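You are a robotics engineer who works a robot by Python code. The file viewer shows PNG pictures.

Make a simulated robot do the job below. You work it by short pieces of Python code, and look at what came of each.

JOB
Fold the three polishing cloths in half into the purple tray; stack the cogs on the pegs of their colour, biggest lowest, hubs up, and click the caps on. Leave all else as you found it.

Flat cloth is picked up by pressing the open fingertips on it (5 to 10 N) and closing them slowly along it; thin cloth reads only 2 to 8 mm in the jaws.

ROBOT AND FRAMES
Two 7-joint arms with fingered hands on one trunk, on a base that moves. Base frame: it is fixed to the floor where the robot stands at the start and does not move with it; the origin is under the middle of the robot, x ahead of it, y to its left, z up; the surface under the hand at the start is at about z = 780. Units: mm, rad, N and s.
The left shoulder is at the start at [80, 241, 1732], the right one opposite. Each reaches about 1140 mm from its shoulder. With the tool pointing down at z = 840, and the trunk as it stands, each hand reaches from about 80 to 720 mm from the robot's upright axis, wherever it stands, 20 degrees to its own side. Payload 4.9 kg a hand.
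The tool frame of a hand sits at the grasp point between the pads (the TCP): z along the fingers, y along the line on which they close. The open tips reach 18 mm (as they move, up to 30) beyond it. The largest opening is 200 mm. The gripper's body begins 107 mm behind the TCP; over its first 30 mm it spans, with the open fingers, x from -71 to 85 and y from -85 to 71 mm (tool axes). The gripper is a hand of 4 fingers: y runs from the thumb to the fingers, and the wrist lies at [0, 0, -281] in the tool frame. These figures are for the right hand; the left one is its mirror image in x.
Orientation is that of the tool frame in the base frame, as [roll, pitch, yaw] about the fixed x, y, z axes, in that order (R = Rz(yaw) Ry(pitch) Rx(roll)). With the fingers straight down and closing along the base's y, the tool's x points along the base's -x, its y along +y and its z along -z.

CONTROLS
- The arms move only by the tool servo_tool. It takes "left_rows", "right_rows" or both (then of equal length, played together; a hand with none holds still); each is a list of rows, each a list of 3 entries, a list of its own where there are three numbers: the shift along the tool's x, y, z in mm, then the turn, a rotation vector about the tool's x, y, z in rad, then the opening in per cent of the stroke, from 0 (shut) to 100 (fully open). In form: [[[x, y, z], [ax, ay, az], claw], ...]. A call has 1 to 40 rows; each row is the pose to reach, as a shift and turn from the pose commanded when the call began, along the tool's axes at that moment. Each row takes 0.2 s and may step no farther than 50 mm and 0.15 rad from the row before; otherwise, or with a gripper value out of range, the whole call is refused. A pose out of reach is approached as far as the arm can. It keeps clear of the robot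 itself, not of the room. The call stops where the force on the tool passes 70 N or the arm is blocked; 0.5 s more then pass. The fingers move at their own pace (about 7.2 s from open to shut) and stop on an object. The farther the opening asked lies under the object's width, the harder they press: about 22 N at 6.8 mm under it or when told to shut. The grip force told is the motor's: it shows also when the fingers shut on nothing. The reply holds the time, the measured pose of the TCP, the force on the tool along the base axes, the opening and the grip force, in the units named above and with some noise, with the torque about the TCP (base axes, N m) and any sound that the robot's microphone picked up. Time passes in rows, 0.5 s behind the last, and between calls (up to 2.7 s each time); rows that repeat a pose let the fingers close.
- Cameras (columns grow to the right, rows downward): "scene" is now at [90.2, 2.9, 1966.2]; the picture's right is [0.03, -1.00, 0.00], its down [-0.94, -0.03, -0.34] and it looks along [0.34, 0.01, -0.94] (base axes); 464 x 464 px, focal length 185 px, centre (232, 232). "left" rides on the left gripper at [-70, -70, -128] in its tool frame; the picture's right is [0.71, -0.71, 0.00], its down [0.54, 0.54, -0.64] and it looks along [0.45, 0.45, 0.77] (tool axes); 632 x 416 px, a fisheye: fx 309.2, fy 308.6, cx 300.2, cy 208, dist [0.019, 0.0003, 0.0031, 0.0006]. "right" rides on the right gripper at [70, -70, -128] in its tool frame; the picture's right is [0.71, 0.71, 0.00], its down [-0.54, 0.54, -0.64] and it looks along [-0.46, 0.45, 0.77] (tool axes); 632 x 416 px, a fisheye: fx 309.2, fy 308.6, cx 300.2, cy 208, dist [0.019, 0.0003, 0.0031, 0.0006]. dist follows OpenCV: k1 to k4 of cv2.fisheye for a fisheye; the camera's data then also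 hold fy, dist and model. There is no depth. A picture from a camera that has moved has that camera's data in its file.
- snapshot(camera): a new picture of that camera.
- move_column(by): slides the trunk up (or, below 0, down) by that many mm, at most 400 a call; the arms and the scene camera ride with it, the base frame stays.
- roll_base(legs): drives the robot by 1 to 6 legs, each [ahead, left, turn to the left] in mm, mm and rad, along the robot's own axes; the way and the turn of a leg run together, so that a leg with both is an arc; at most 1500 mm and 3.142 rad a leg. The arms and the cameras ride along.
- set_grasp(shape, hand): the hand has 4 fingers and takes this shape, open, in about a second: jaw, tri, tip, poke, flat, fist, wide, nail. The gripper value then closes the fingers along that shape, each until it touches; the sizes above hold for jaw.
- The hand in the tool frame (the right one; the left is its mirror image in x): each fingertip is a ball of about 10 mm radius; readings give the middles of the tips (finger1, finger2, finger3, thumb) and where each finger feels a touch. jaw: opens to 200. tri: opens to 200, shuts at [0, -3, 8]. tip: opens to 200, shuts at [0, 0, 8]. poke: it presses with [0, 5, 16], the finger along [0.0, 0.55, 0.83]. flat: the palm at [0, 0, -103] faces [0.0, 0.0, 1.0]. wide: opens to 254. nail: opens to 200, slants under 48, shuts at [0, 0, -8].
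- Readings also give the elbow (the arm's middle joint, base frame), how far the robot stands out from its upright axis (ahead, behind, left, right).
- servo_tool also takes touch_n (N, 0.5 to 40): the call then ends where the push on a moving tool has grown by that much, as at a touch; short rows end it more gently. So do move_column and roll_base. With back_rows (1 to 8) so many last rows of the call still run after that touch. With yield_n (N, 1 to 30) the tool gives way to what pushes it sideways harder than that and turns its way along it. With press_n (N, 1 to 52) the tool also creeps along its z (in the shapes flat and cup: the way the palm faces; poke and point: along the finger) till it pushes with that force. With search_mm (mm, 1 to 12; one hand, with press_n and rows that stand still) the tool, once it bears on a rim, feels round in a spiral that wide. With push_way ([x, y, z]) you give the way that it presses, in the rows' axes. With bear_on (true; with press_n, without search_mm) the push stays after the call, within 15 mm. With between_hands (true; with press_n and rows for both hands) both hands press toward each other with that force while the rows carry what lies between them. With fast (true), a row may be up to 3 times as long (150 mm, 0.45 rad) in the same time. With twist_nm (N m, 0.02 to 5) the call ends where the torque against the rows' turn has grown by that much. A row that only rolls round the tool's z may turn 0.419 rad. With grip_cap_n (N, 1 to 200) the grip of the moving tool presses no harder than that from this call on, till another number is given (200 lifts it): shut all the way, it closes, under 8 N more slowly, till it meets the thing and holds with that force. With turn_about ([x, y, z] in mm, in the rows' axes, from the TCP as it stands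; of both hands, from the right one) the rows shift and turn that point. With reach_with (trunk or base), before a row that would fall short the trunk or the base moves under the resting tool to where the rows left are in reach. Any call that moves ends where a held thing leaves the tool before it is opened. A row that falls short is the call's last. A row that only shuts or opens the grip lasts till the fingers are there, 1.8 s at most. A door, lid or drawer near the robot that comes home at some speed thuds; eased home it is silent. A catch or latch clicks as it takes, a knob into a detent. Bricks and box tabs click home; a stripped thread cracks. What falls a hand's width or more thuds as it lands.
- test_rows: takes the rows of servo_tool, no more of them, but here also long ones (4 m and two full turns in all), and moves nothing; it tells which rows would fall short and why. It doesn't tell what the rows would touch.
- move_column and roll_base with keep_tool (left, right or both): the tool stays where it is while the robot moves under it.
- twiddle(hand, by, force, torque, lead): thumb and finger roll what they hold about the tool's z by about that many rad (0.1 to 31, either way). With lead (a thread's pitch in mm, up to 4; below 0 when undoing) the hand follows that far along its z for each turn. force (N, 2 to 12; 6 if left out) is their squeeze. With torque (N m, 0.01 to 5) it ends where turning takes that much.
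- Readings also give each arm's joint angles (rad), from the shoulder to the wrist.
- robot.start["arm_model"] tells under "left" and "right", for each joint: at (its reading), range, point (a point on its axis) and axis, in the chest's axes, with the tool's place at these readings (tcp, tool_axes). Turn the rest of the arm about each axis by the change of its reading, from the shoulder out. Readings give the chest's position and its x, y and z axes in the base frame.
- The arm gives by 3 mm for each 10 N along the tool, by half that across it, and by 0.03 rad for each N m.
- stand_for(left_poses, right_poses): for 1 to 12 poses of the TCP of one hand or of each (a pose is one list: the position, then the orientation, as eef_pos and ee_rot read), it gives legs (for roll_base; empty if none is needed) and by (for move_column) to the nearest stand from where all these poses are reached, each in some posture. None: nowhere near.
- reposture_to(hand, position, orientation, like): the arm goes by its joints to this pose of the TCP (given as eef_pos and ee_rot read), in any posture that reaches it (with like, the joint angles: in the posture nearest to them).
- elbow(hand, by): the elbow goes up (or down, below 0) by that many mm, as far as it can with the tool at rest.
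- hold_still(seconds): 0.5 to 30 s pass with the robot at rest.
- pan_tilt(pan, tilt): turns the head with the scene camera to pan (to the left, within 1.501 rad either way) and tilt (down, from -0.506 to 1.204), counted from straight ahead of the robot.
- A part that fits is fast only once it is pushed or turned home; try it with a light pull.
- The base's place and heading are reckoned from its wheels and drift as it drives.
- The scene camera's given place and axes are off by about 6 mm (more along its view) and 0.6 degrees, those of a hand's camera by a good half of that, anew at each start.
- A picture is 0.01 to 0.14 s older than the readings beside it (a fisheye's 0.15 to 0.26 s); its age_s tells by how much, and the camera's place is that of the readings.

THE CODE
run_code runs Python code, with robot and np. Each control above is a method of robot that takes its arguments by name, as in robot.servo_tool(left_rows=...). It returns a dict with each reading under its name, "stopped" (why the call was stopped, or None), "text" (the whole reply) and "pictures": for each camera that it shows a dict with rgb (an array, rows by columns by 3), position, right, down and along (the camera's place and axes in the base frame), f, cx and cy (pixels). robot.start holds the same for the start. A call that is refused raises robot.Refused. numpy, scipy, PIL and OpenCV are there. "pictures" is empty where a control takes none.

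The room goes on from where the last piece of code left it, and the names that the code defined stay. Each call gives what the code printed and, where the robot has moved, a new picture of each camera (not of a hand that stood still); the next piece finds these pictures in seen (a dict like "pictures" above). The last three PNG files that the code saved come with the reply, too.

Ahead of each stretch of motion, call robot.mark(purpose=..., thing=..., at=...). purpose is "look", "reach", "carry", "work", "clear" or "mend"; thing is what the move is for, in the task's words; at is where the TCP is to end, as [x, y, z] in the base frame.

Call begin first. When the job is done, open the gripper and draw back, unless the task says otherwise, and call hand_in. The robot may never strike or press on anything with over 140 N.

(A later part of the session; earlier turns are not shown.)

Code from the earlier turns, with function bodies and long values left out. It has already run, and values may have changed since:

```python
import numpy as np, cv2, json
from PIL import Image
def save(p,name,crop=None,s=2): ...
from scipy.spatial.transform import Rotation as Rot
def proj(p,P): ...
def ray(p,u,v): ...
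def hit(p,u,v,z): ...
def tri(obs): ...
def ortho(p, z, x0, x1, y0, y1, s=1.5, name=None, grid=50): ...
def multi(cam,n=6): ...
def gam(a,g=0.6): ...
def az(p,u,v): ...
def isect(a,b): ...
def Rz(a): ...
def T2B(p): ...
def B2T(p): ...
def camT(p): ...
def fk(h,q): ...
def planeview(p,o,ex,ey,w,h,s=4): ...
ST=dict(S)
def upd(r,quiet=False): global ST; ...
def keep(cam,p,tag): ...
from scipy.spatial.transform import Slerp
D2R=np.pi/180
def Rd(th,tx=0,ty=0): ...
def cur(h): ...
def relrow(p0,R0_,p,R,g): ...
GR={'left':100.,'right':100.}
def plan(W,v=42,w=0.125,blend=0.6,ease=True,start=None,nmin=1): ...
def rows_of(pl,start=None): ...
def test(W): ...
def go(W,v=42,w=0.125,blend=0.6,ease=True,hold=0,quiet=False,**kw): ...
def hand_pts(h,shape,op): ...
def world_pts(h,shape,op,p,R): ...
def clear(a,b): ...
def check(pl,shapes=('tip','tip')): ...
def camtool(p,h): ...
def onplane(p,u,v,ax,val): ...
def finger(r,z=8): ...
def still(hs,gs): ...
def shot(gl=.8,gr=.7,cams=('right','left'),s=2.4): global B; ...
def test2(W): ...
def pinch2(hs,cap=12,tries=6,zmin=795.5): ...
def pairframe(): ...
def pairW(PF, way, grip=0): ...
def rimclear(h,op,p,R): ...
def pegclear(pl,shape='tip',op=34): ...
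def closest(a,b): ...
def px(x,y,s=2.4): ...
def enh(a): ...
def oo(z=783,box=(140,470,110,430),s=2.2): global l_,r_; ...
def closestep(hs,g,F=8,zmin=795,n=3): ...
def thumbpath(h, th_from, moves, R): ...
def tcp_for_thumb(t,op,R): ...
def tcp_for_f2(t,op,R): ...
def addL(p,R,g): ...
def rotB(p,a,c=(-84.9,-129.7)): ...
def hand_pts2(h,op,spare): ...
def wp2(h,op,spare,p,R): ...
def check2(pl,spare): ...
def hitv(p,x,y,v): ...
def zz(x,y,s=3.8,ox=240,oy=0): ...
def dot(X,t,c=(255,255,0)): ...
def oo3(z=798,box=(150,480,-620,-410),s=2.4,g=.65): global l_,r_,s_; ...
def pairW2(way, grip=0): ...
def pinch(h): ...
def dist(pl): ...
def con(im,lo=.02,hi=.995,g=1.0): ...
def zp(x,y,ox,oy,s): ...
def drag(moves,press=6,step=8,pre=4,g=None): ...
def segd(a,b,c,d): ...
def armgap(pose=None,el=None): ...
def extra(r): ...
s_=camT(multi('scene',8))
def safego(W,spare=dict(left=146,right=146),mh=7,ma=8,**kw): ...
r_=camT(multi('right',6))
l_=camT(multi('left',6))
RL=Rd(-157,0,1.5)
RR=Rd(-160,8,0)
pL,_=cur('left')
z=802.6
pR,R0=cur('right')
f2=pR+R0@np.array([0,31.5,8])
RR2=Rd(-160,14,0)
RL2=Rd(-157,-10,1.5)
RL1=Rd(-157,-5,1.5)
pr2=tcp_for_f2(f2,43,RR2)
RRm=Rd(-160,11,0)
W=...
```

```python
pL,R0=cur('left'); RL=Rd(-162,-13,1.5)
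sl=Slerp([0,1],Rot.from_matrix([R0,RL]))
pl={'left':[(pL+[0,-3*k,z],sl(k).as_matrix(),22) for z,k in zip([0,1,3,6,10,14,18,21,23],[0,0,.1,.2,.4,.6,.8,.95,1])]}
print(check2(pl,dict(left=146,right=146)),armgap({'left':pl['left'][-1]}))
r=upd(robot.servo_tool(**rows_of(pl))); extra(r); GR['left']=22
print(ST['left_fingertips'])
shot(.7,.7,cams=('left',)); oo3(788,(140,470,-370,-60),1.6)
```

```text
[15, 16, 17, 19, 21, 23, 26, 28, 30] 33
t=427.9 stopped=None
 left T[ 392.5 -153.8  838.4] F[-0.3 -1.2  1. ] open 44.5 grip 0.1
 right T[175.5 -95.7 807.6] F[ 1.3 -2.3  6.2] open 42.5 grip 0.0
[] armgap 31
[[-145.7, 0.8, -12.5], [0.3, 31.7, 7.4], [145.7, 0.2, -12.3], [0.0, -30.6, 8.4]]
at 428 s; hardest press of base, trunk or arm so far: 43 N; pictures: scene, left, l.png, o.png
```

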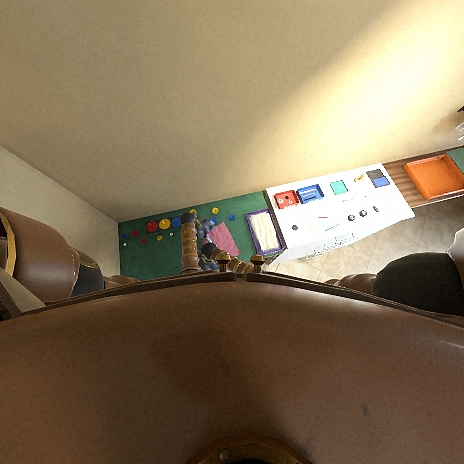

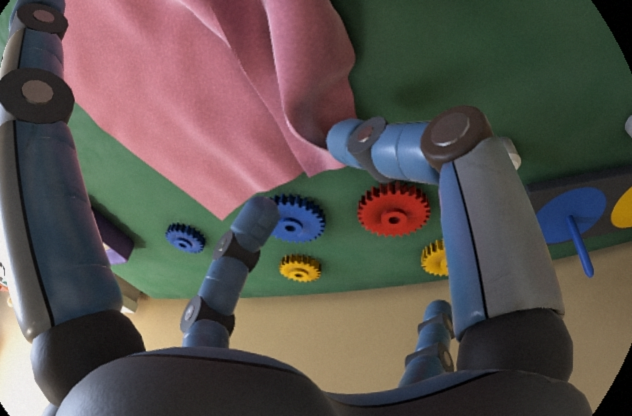

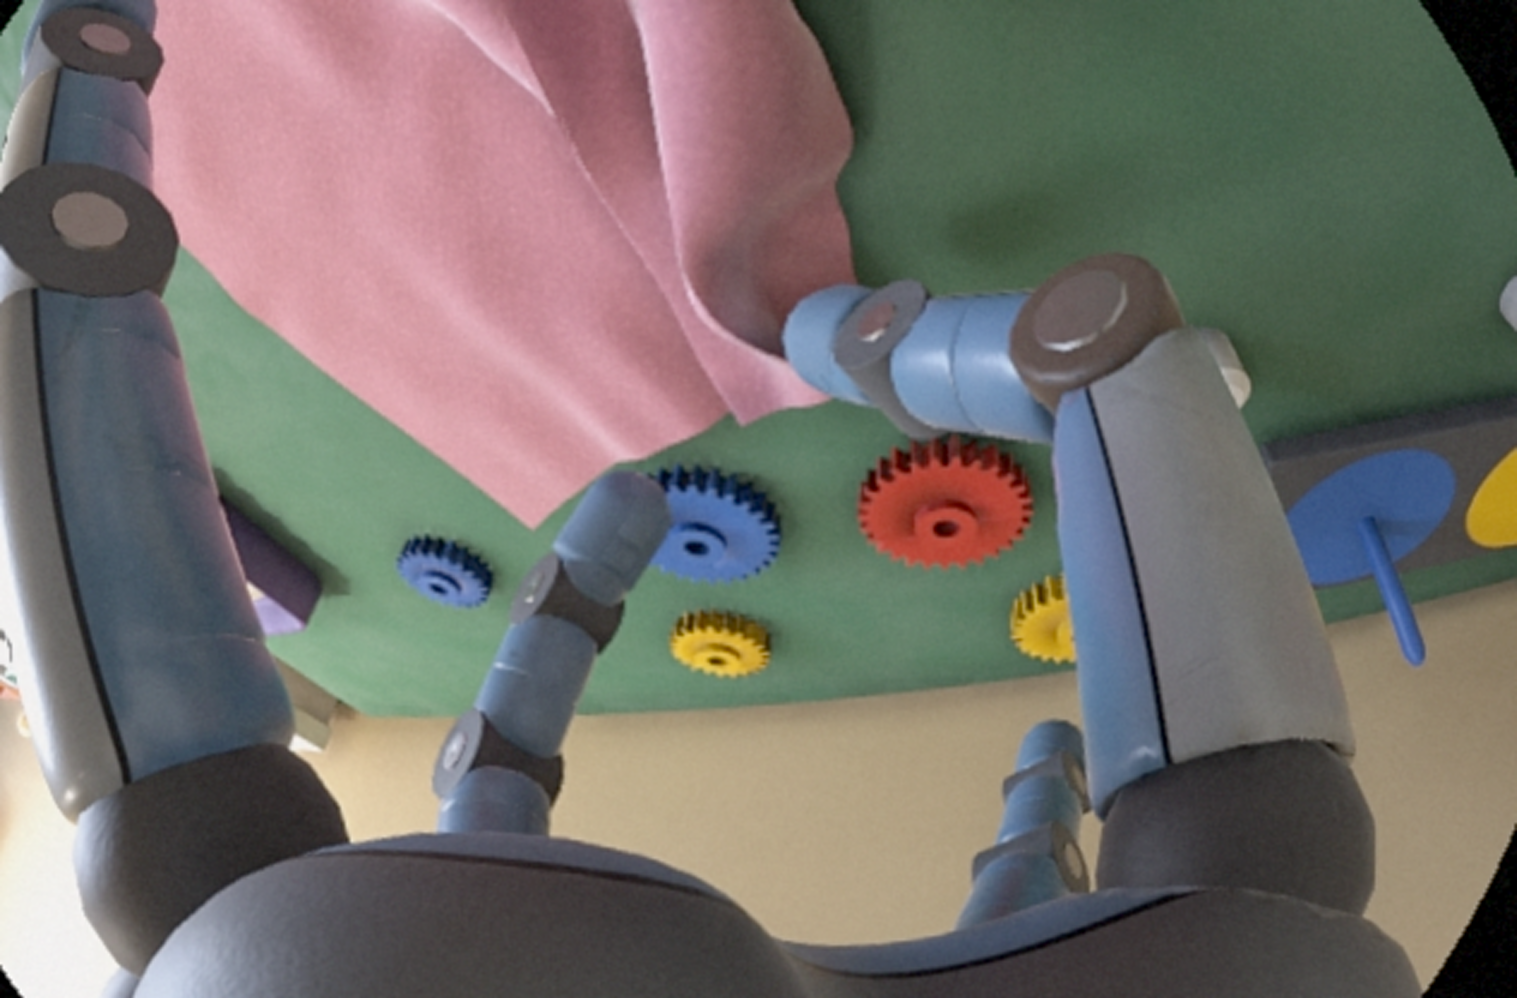

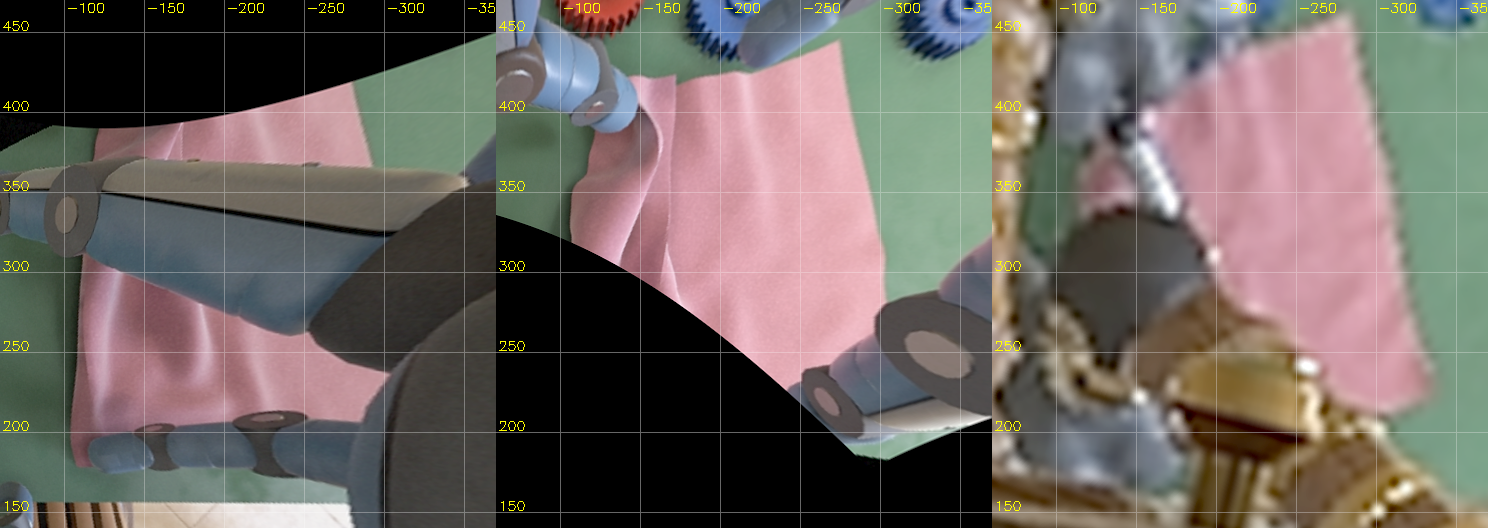

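```python
tp=tcp_for_thumb([389,-131,797],43,RL)
pl={'left':[(tp+np.array([10,76,-5])*k/8,RL,22) for k in range(9)]}
c=check2(pl,dict(left=146,right=146)); ag=[armgap({'left':x}) for x in pl['left']]; print(c,ag)
if min(c)>8 and min(ag)>12:
    robot.mark(purpose='mend',thing='pink polishing cloth',at=T2B(tp+[10,76,-5]).tolist())
    r=safego({'left':[(tp,RL,22)]},v=12,ma=12)
    if r is not None:
        r=drag({'left':(10,76)},pre=4,press=6)
    print(ST['left_fingertips'])
    shot(.7,.7,cams=('left',)); oo3(786,(140,470,-370,-20),1.44)
```

```text
[15, 16, 18, 22, 26, 32, 26, 19, 12] [18, 22, 27, 32, 36, 41, 46, 51, 56]
rows 4 hands 15 arms 18 []
t=429.1 stopped=None
 left T[ 398.4 -158.3  811.4] F[1.  0.7 1.5] open 44.5 grip 0.1
 right T[175.1 -95.4 807. ] F[ 1.1 -0.5  4.9] open 44.5 grip 0.1
[] armgap 23
t=432.4 stopped=None
 left T[409.3 -87.5 804. ] F[-1.9 -7.5 13.1] open 44.2 grip 0.0
 right T[175.3 -96.  807.4] F[ 1.  -1.2  5.8] open 42.8 grip 0.1
['left_touch: [-, -, -, [-4.8, -28.6, 18.3]]'] armgap 62
[[-145.7, 0.8, -12.5], [0.3, 31.7, 7.4], [145.7, 0.2, -12.3], [-0.5, -28.8, 5.9]]
at 432 s; hardest press of base, trunk or arm so far: 43 N; pictures: scene, left, l.png, o.png
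```

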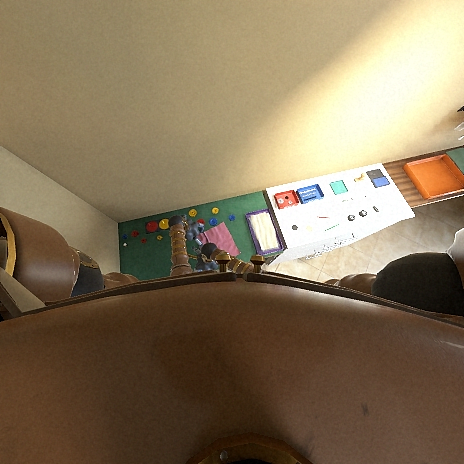

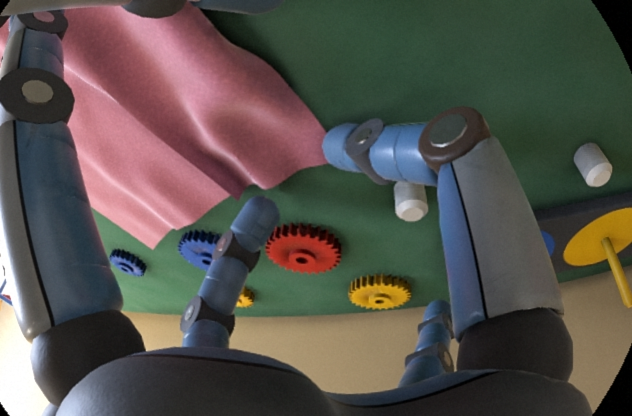

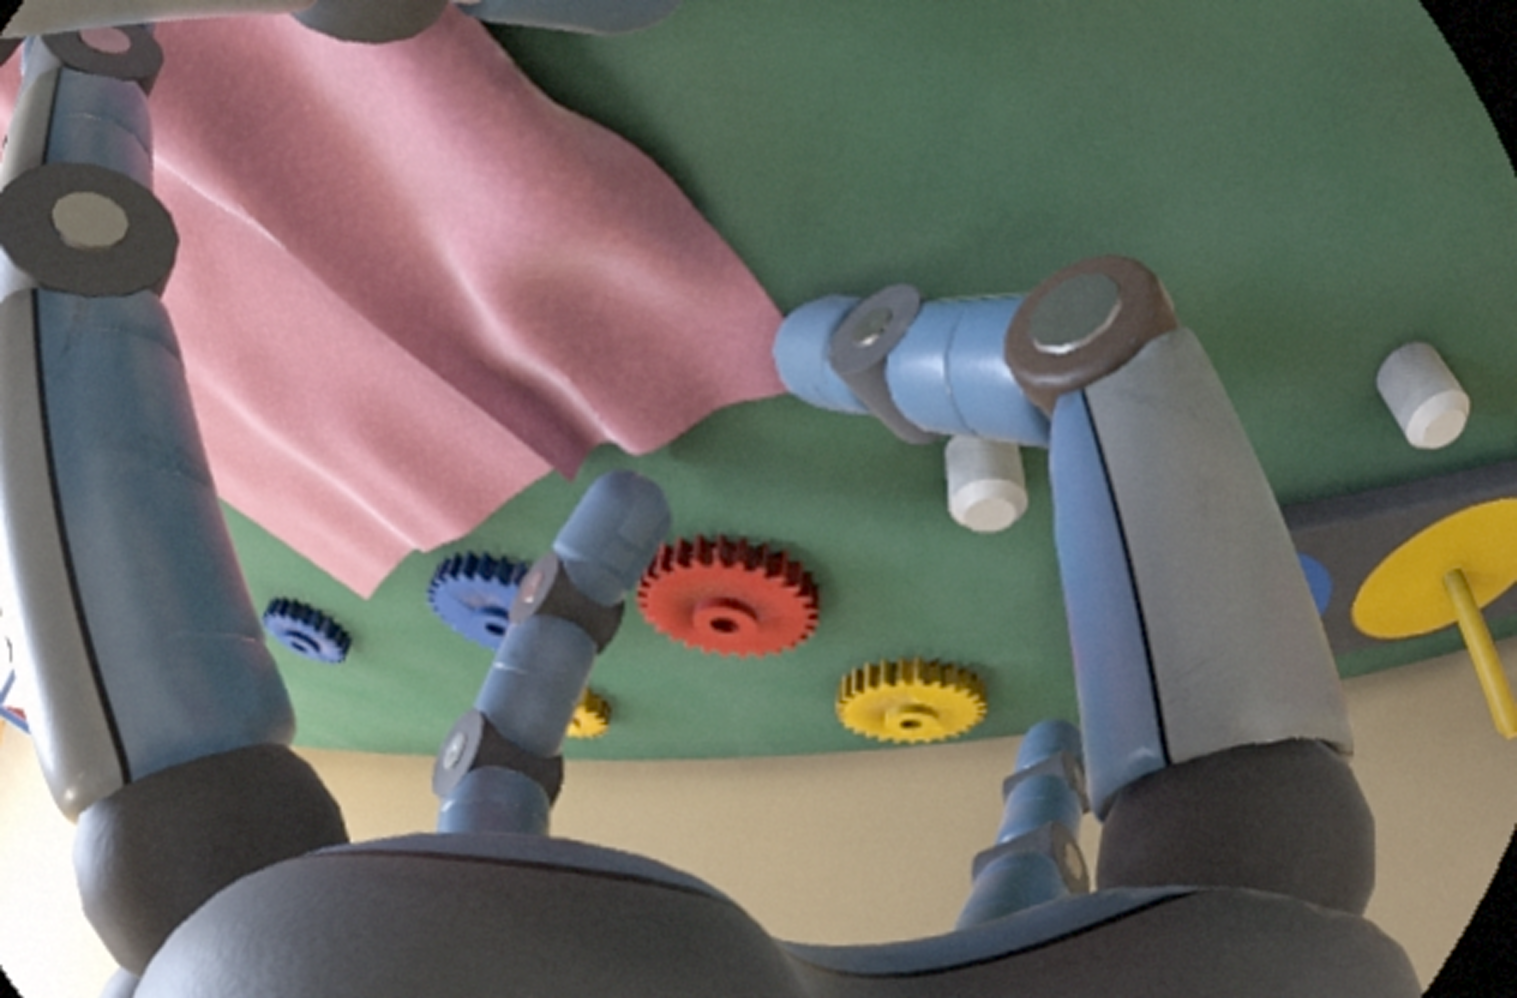

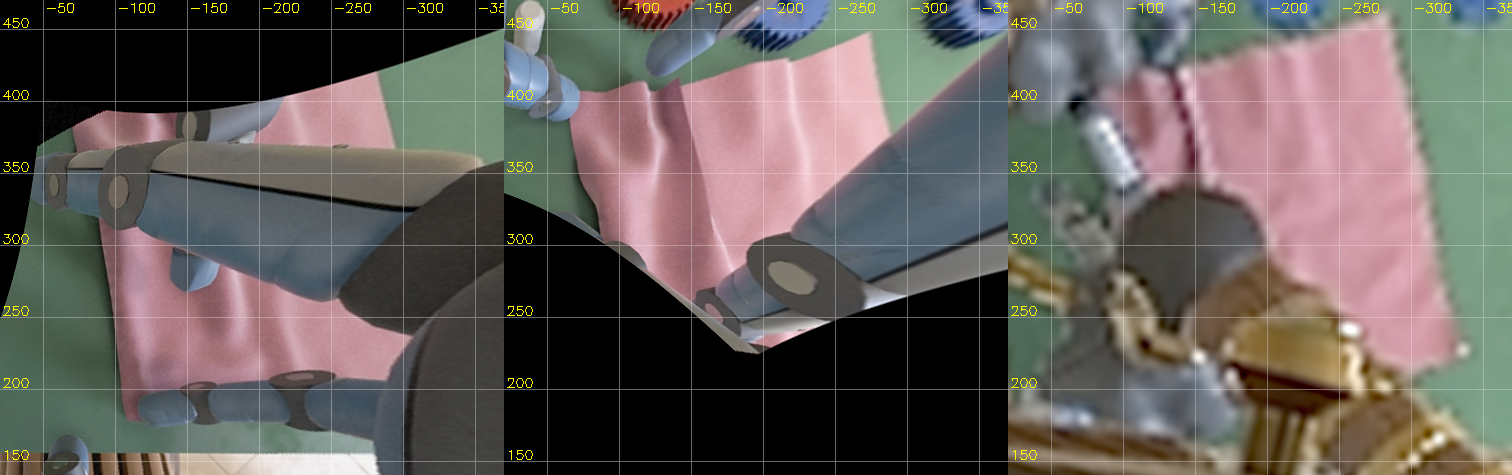

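```python
e=np.array([np.cos(14*D2R),np.sin(14*D2R)]); nrm=np.array([-e[1],e[0]])
F_=np.array([447,-273.]); N_=np.array([208,-335.])
fl=F_-e*24+nrm*86; fr=N_+e*30+nrm*86
print(fl,fr)
op=48
for thL in (-170,-165,-160,-155,-150):
    RL=Rd(thL,8,2)
    a=wp2('left',op,146,tcp_for_f2([*fl,792],op,RL),RL)
    print(thL,[round(clear(a,wp2('right',op,146,tcp_for_f2([*fr,792],op,Rd(thR,8,0)),Rd(thR,8,0)))) for thR in (-165,-160,-155,-150,-145,-140,-135)])
```

```text
[ 402.90761955 -195.36069303] [ 216.30358877 -244.29691067]
-170 [-17, -20, -14, -6, 1, 8, 16]
-165 [-22, -16, -8, 1, 8, 16, 23]
-160 [-15, -8, 0, 9, 16, 24, 28]
-155 [-7, 1, 9, 16, 22, 21, 20]
-150 [1, 9, 17, 20, 18, 16, 14]
at 432 s; hardest press of base, trunk or arm so far: 43 N; pictures: none, as the robot has not moved
```

```python
import inspect
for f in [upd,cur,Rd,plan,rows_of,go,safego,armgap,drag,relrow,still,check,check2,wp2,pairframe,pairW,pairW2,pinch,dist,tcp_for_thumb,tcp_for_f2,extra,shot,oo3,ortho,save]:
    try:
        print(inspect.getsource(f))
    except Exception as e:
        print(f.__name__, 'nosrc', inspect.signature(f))
```

```text
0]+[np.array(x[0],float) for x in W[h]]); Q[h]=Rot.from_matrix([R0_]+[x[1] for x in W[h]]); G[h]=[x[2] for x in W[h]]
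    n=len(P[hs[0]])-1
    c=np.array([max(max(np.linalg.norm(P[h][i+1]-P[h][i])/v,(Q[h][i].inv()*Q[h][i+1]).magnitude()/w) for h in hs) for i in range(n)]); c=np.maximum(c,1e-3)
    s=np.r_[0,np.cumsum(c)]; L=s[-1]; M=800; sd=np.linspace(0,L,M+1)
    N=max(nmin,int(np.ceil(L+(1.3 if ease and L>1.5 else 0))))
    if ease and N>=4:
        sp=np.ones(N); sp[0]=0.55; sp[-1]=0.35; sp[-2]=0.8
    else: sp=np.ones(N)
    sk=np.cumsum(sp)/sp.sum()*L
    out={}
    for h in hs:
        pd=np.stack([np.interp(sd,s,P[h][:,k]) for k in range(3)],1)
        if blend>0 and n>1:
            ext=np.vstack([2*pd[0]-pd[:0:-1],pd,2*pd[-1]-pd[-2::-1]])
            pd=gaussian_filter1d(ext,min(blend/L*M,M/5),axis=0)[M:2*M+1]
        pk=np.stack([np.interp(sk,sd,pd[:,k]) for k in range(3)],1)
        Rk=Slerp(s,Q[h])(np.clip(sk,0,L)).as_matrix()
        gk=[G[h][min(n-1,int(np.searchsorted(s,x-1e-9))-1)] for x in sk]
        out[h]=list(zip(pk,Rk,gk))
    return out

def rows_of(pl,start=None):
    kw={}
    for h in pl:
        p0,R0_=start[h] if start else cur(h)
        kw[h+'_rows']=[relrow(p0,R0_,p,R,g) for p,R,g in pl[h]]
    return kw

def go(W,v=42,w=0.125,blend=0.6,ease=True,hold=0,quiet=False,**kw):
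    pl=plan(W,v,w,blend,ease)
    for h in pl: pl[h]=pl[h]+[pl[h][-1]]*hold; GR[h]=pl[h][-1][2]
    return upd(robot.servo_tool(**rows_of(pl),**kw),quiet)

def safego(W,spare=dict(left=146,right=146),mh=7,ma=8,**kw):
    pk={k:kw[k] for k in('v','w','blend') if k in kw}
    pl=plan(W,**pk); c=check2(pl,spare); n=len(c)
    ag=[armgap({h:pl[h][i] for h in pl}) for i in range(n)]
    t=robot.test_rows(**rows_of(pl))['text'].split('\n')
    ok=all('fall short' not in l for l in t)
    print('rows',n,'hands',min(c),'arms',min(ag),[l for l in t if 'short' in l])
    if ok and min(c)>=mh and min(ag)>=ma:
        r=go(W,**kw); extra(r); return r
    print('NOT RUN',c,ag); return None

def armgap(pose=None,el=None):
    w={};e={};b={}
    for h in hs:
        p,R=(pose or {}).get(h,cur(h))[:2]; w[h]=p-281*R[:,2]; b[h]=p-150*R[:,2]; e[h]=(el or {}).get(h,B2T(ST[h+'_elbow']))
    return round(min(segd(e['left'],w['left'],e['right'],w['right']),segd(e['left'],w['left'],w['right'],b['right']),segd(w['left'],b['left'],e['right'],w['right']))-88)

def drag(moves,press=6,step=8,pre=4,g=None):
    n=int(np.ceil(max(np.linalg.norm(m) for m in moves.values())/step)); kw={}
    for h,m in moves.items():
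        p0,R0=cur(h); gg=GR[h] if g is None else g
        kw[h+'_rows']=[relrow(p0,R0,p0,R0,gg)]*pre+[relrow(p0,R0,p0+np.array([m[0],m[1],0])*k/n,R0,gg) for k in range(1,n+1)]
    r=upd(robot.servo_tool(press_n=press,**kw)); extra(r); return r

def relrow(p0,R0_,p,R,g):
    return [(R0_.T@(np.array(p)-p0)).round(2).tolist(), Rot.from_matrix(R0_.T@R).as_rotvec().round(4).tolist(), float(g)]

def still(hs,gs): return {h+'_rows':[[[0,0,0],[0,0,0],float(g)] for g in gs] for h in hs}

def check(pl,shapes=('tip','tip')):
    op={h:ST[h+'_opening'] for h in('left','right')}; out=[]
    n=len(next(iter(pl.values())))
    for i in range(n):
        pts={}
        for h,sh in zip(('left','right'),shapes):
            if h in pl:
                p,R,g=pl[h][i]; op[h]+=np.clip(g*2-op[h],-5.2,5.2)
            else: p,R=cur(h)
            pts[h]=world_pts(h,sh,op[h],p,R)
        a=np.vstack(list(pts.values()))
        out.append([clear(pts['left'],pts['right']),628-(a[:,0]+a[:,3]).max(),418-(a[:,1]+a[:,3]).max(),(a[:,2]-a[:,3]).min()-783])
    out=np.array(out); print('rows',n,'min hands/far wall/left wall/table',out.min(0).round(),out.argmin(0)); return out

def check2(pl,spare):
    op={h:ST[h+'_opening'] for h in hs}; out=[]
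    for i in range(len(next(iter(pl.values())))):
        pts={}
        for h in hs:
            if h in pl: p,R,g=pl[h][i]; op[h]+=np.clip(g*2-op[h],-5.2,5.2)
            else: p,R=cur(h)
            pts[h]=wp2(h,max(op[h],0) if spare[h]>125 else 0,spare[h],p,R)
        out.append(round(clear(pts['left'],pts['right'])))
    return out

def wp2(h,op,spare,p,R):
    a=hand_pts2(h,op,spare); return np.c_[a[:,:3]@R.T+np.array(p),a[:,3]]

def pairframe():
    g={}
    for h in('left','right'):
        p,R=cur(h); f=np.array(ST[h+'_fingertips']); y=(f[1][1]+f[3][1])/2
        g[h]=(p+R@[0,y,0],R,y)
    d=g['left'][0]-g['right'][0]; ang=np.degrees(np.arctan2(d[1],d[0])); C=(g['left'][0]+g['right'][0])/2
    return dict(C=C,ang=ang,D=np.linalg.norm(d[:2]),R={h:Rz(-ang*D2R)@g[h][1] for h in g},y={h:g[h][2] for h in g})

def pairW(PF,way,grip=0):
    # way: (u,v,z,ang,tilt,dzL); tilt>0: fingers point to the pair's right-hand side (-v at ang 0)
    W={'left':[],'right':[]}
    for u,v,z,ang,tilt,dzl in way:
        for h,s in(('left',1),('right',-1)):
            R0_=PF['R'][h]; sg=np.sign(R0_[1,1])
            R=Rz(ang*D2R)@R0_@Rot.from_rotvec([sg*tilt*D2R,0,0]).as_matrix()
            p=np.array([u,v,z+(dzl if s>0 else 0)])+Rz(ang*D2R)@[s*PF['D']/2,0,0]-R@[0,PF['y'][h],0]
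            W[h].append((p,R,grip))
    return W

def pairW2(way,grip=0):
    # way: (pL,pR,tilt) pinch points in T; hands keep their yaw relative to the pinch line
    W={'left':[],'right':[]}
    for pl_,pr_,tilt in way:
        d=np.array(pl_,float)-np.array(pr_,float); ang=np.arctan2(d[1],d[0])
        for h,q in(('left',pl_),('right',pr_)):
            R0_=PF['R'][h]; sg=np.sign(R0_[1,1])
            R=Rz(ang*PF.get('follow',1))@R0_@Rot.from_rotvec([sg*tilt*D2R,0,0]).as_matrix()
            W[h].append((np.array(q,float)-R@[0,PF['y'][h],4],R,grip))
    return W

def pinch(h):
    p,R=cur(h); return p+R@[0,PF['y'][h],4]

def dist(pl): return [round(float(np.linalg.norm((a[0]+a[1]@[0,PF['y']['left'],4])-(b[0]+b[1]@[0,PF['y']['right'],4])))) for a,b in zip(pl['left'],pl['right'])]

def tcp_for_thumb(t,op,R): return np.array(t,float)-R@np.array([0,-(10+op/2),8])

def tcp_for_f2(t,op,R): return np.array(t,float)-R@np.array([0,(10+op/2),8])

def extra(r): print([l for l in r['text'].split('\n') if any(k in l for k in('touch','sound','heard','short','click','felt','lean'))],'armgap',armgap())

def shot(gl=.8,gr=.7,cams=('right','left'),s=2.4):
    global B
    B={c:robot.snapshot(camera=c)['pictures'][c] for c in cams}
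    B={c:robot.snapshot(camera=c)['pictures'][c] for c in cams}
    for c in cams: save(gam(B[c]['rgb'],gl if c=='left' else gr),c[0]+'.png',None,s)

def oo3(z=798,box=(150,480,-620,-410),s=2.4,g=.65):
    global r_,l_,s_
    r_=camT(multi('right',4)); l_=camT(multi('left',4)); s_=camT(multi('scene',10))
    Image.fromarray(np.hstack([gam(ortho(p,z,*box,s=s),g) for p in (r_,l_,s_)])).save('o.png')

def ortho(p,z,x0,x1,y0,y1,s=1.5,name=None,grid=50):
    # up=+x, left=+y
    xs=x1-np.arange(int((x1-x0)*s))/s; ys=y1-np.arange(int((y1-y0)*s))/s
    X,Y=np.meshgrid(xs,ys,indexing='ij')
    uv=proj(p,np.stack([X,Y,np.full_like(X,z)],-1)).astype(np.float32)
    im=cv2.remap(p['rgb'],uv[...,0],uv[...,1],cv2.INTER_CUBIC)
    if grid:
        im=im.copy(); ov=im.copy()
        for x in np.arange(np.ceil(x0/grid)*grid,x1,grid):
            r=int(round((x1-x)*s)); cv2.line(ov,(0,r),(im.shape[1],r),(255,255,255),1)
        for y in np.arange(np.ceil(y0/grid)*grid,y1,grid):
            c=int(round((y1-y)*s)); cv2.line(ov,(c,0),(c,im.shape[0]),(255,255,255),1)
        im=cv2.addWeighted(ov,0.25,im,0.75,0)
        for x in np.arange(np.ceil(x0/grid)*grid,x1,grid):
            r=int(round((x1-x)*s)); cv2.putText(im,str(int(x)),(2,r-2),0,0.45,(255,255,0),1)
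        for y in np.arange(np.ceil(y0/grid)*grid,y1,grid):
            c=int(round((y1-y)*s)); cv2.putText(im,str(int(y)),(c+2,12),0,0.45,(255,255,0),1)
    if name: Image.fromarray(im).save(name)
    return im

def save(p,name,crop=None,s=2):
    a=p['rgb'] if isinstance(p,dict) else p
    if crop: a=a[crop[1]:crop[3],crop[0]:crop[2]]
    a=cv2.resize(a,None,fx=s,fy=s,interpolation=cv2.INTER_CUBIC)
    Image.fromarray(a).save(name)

at 432 s; hardest press of base, trunk or arm so far: 43 N; pictures: none, as the robot has not moved
```

```python
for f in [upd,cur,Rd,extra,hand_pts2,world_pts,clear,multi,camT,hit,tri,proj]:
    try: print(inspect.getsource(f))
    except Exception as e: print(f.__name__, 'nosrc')
oo3(783,(120,520,-420,20),s=1.5)
shot(s=1.6)
print({k:(np.round(v,3).tolist() if not isinstance(v,(str,dict,type(None))) else '') for k,v in ST.items() if k not in('text','pictures') and not isinstance(v,(str,dict))} )
```

```text
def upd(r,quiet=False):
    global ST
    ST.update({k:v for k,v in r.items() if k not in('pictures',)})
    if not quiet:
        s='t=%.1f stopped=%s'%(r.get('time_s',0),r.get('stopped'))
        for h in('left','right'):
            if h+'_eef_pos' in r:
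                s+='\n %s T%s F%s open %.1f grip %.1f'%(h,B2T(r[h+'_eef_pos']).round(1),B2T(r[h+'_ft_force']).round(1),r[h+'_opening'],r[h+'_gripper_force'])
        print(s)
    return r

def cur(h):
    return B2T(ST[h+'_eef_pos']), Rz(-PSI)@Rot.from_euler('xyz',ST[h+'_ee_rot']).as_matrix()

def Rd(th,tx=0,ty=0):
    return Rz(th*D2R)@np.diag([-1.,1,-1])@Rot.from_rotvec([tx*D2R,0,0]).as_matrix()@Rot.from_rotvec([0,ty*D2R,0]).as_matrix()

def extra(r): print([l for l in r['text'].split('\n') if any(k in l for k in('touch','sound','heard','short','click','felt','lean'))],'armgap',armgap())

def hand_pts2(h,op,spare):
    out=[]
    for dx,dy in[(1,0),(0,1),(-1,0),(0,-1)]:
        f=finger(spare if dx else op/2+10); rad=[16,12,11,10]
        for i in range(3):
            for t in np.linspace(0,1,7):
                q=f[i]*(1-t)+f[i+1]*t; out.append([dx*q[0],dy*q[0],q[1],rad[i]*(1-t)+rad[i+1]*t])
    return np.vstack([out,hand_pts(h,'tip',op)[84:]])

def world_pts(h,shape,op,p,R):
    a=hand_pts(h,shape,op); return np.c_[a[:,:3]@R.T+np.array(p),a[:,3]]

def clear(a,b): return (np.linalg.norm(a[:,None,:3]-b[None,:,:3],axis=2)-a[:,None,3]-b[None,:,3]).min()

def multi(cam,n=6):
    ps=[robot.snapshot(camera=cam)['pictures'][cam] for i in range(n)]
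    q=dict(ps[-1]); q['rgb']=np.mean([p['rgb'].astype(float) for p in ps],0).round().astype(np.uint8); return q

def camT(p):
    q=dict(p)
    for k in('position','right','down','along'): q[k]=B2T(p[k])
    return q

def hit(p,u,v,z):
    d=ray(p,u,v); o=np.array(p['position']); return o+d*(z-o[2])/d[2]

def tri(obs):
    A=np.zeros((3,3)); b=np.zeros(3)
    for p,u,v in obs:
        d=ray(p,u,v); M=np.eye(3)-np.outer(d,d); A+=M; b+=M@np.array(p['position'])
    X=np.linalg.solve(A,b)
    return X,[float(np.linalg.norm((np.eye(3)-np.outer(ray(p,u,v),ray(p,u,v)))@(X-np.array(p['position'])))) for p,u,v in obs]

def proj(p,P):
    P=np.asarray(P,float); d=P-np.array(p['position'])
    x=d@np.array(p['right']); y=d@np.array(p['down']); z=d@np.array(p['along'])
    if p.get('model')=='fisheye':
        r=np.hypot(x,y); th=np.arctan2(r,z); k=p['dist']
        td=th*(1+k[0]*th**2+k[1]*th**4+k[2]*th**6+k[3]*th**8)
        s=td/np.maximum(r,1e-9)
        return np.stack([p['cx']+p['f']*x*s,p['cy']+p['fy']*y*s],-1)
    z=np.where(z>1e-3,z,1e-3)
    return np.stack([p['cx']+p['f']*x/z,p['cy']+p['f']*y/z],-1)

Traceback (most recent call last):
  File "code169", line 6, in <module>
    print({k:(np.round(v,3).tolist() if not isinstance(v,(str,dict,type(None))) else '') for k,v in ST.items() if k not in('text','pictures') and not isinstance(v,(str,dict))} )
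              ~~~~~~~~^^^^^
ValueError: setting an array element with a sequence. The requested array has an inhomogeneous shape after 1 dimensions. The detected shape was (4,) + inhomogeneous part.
at 432 s; hardest press of base, trunk or arm so far: 43 N; pictures: o.png, r.png, l.png
```

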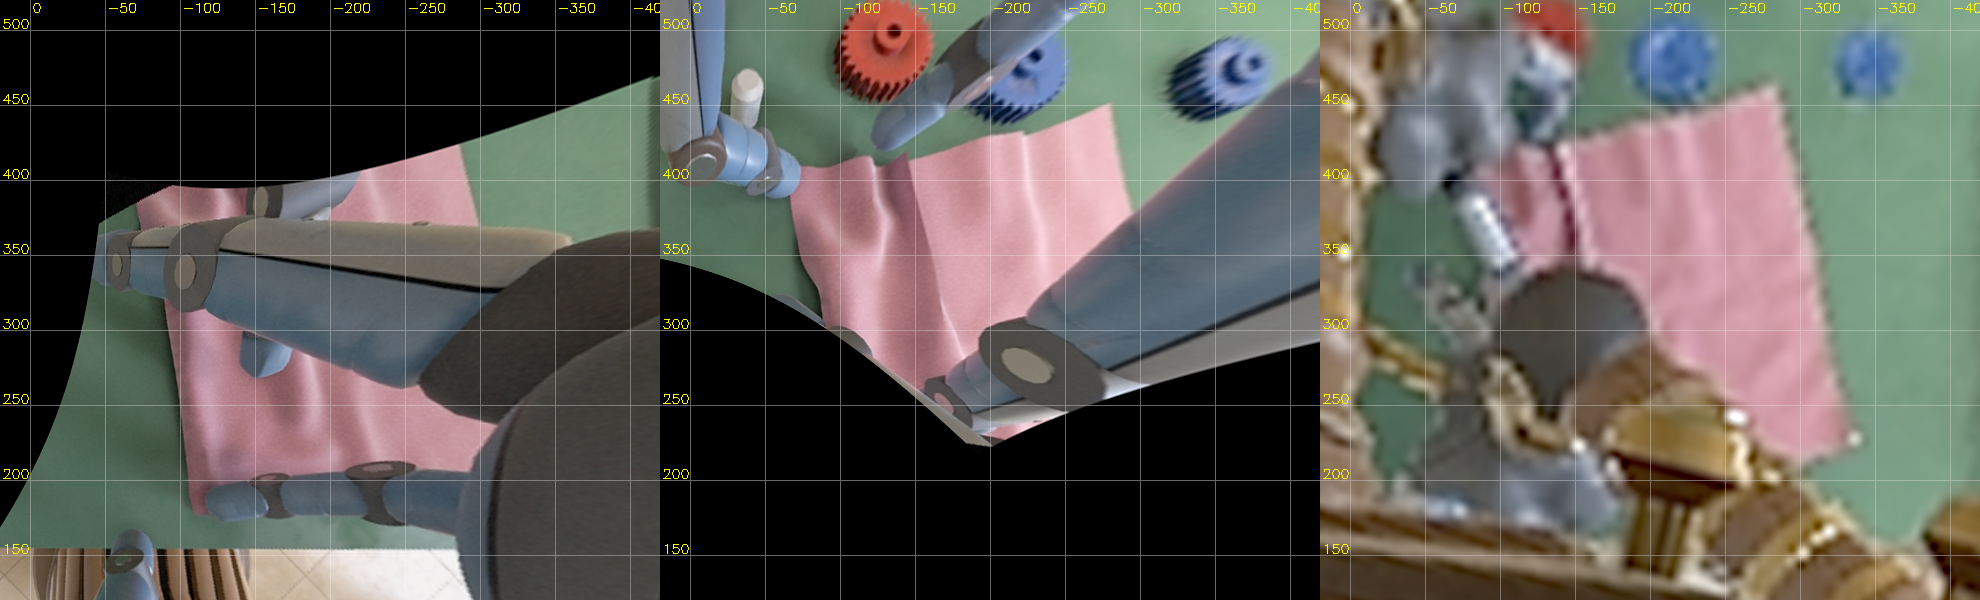

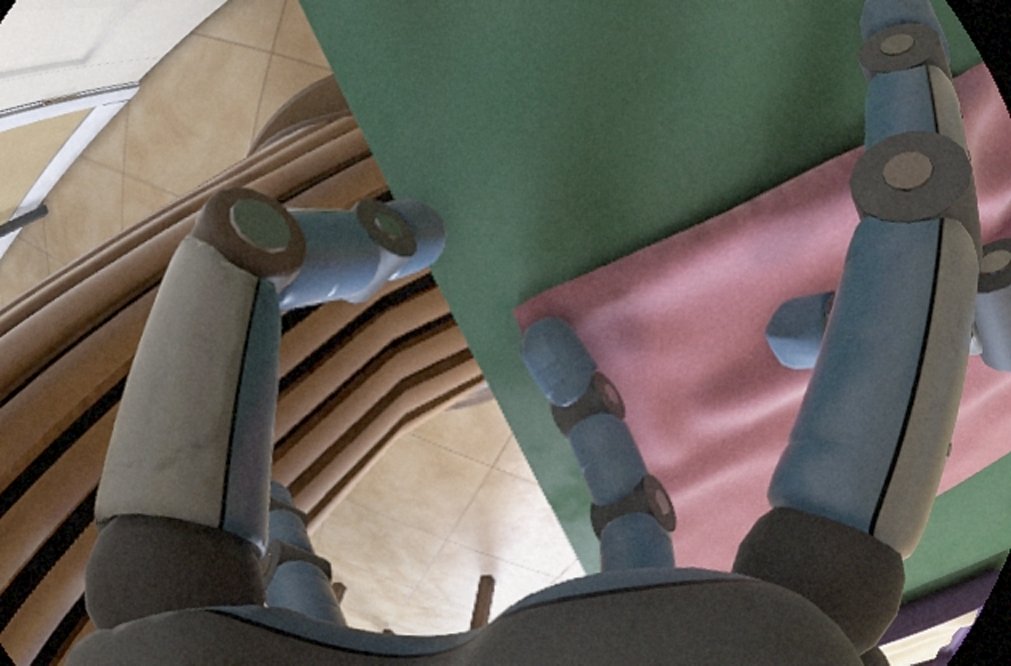

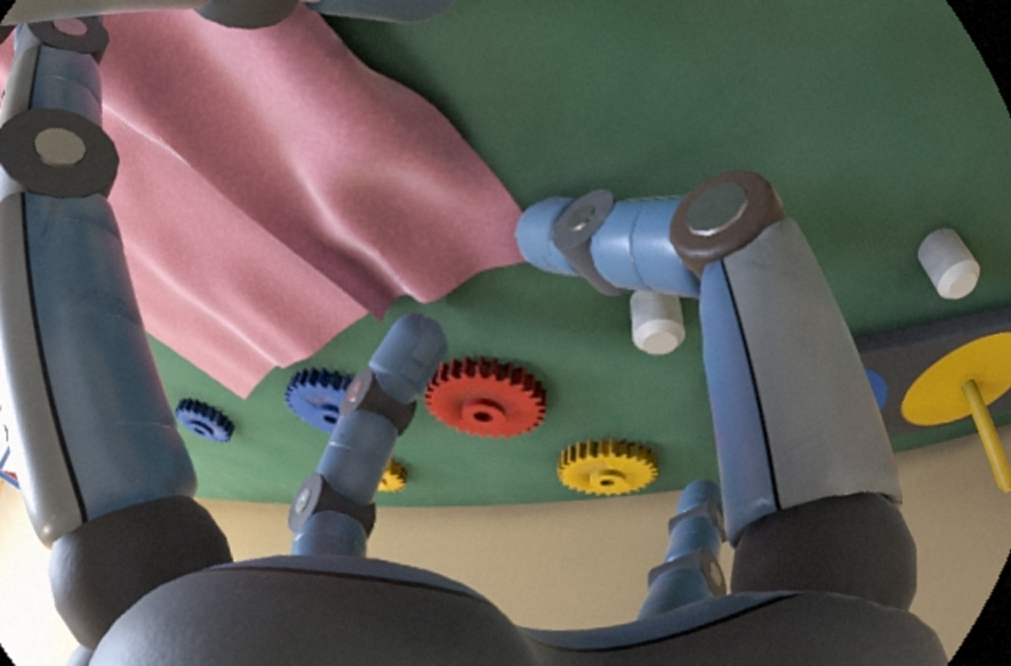

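```python
P0=dict(l=l_,r=r_,s=s_)
pl0,Rl0=cur('left'); pr0,Rr0=cur('right')
RL=Rd(-160,4,2); RR=Rd(-146,4,2)
W={'left':[(pl0+[0,0,14],Rl0,24),(pl0+[-2,-18,32],Rd(-161,-8,2),28),((400,-160,838),RL,34)],
   'right':[(pr0+[0,0,14],Rr0,24),(pr0+[3,-22,30],Rd(-158,11,0),28),((212,-212,838),RR,34)]}
robot.mark(purpose='reach',thing='pink polishing cloth',at=T2B(np.array([400,-160,838.])).tolist())
r=safego(W,v=30)
if r is not None:
    oo3(783,(120,520,-420,20),s=1.5); shot(s=1.6)
```

```text
rows 7 hands 13 arms 35 []
t=434.4 stopped=None
 left T[ 399.7 -156.8  834. ] F[-0.1  1.4  1.2] open 69.0 grip 0.0
 right T[ 211.9 -212.6  835. ] F[-0.3 -0.   0.1] open 67.7 grip 0.0
[] armgap 46
at 434 s; hardest press of base, trunk or arm so far: 43 N; pictures: scene, right, left, o.png, r.png, l.png
```

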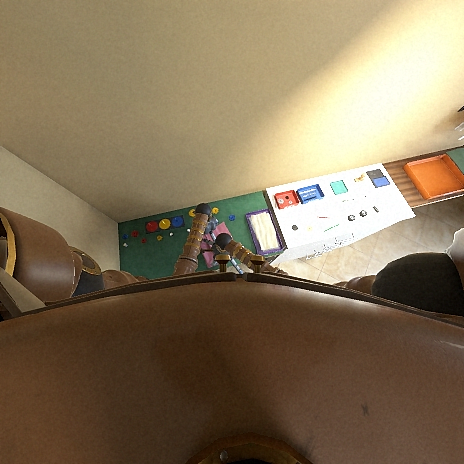

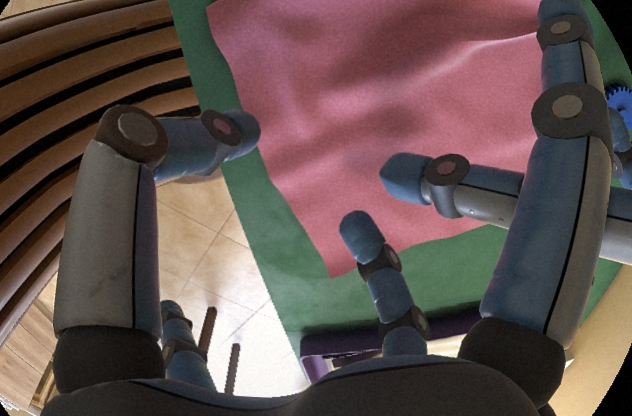

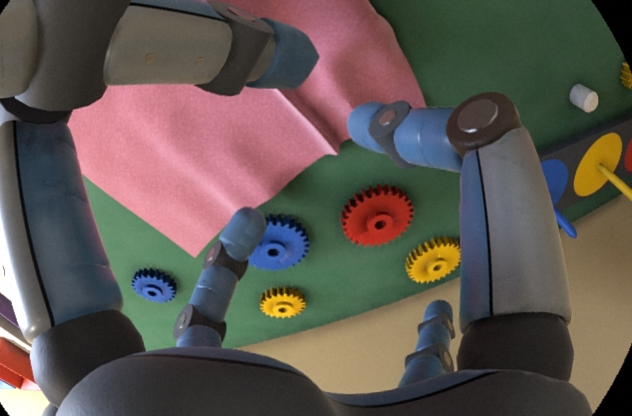

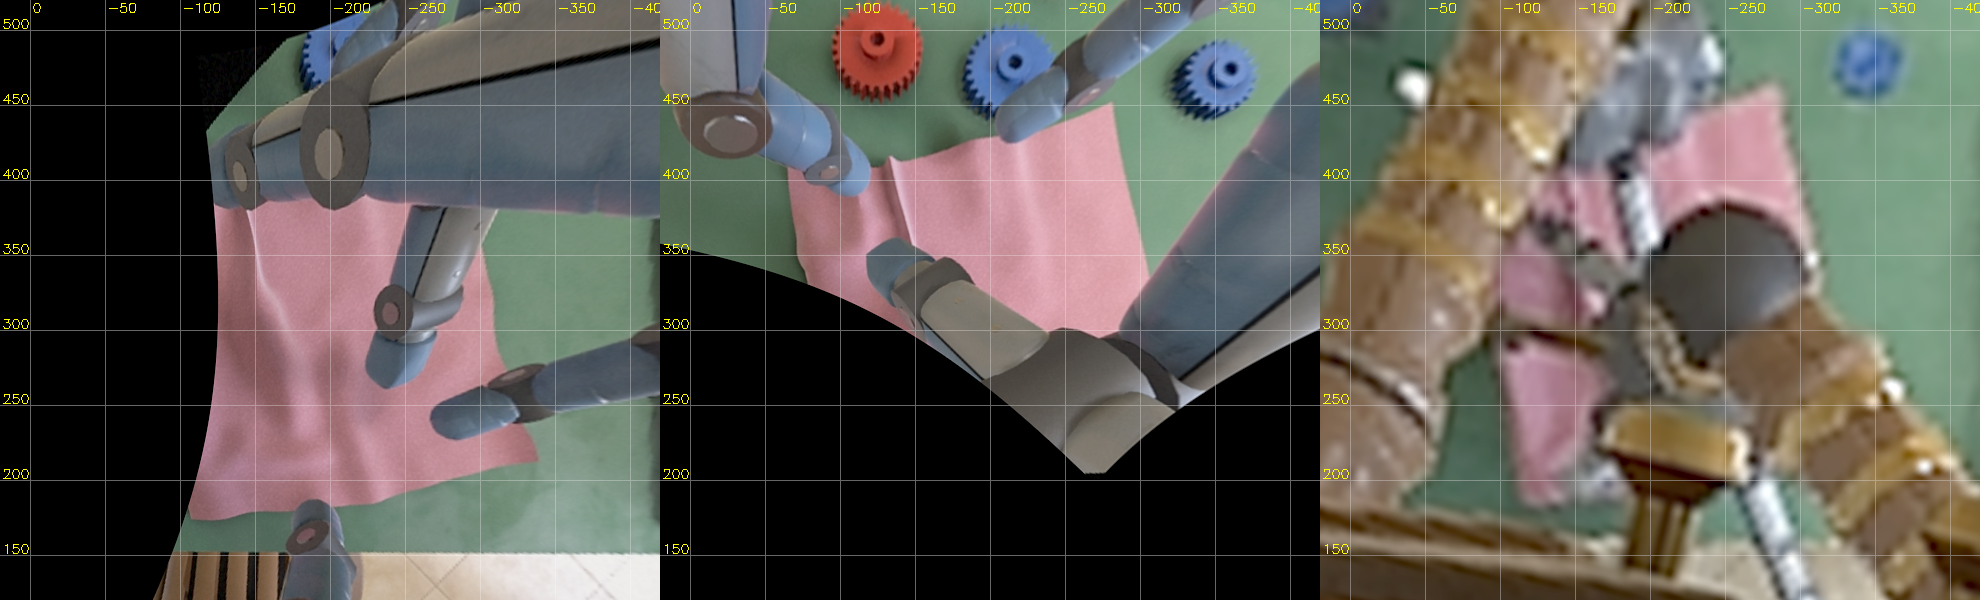

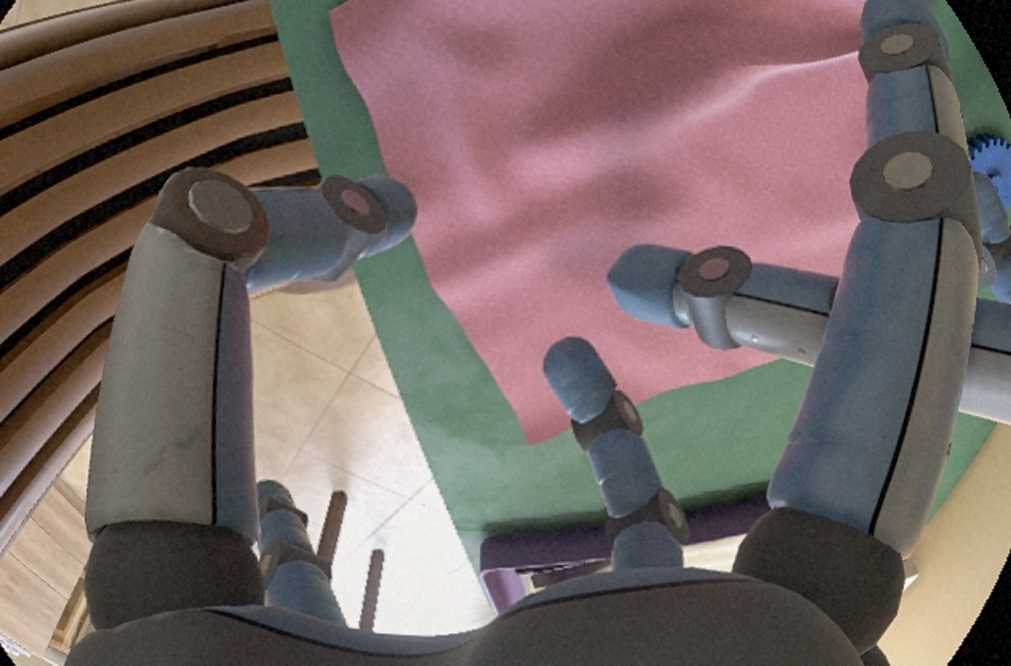

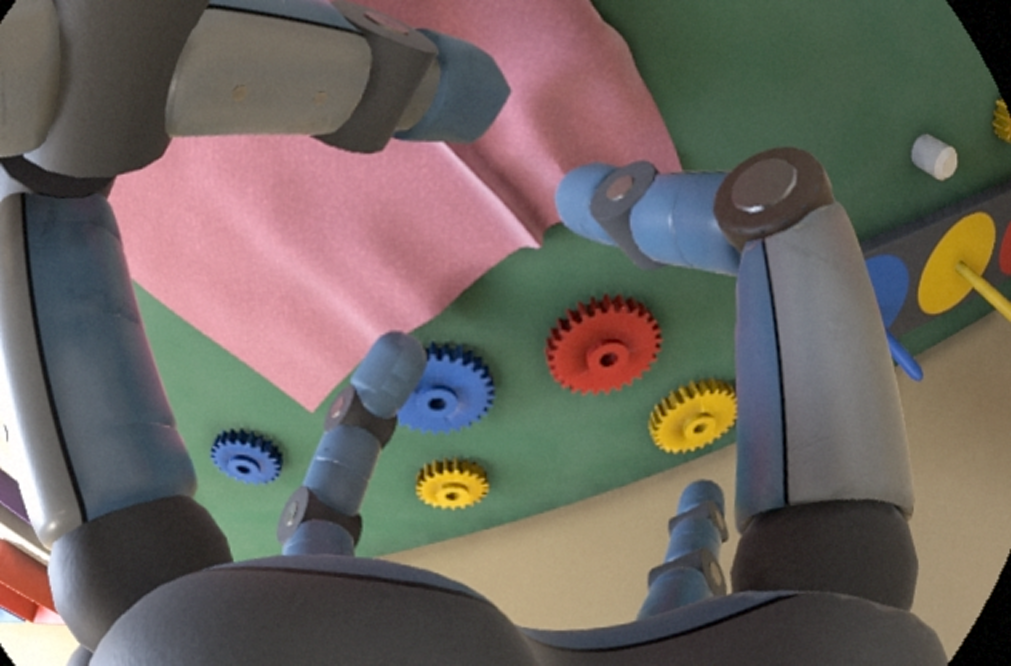

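```python
P1=dict(l=l_,r=r_,s=s_)
box=(330,470,-300,-40)
Image.fromarray(np.vstack([gam(ortho(p,783,*box,s=4.5,grid=20),.85) for p in (P0['l'],P1['l'])])).save('a.png')
box=(160,300,-350,-90)
Image.fromarray(np.vstack([gam(ortho(p,783,*box,s=4.5,grid=20),.75) for p in (P0['r'],P1['r'])])).save('b.png')
print(P0['l']['position'],P1['l']['position'],P0['r']['position'],P1['r']['position'])
```

```text
[309.88456851 -19.61770112 911.9       ] [ 308.22736925 -123.43977821  963.1       ] [227.75413112 -38.1746743  948.6       ] [ 232.33933887 -126.73626795  970.3       ]
at 434 s; hardest press of base, trunk or arm so far: 43 N; pictures: a.png, b.png
```

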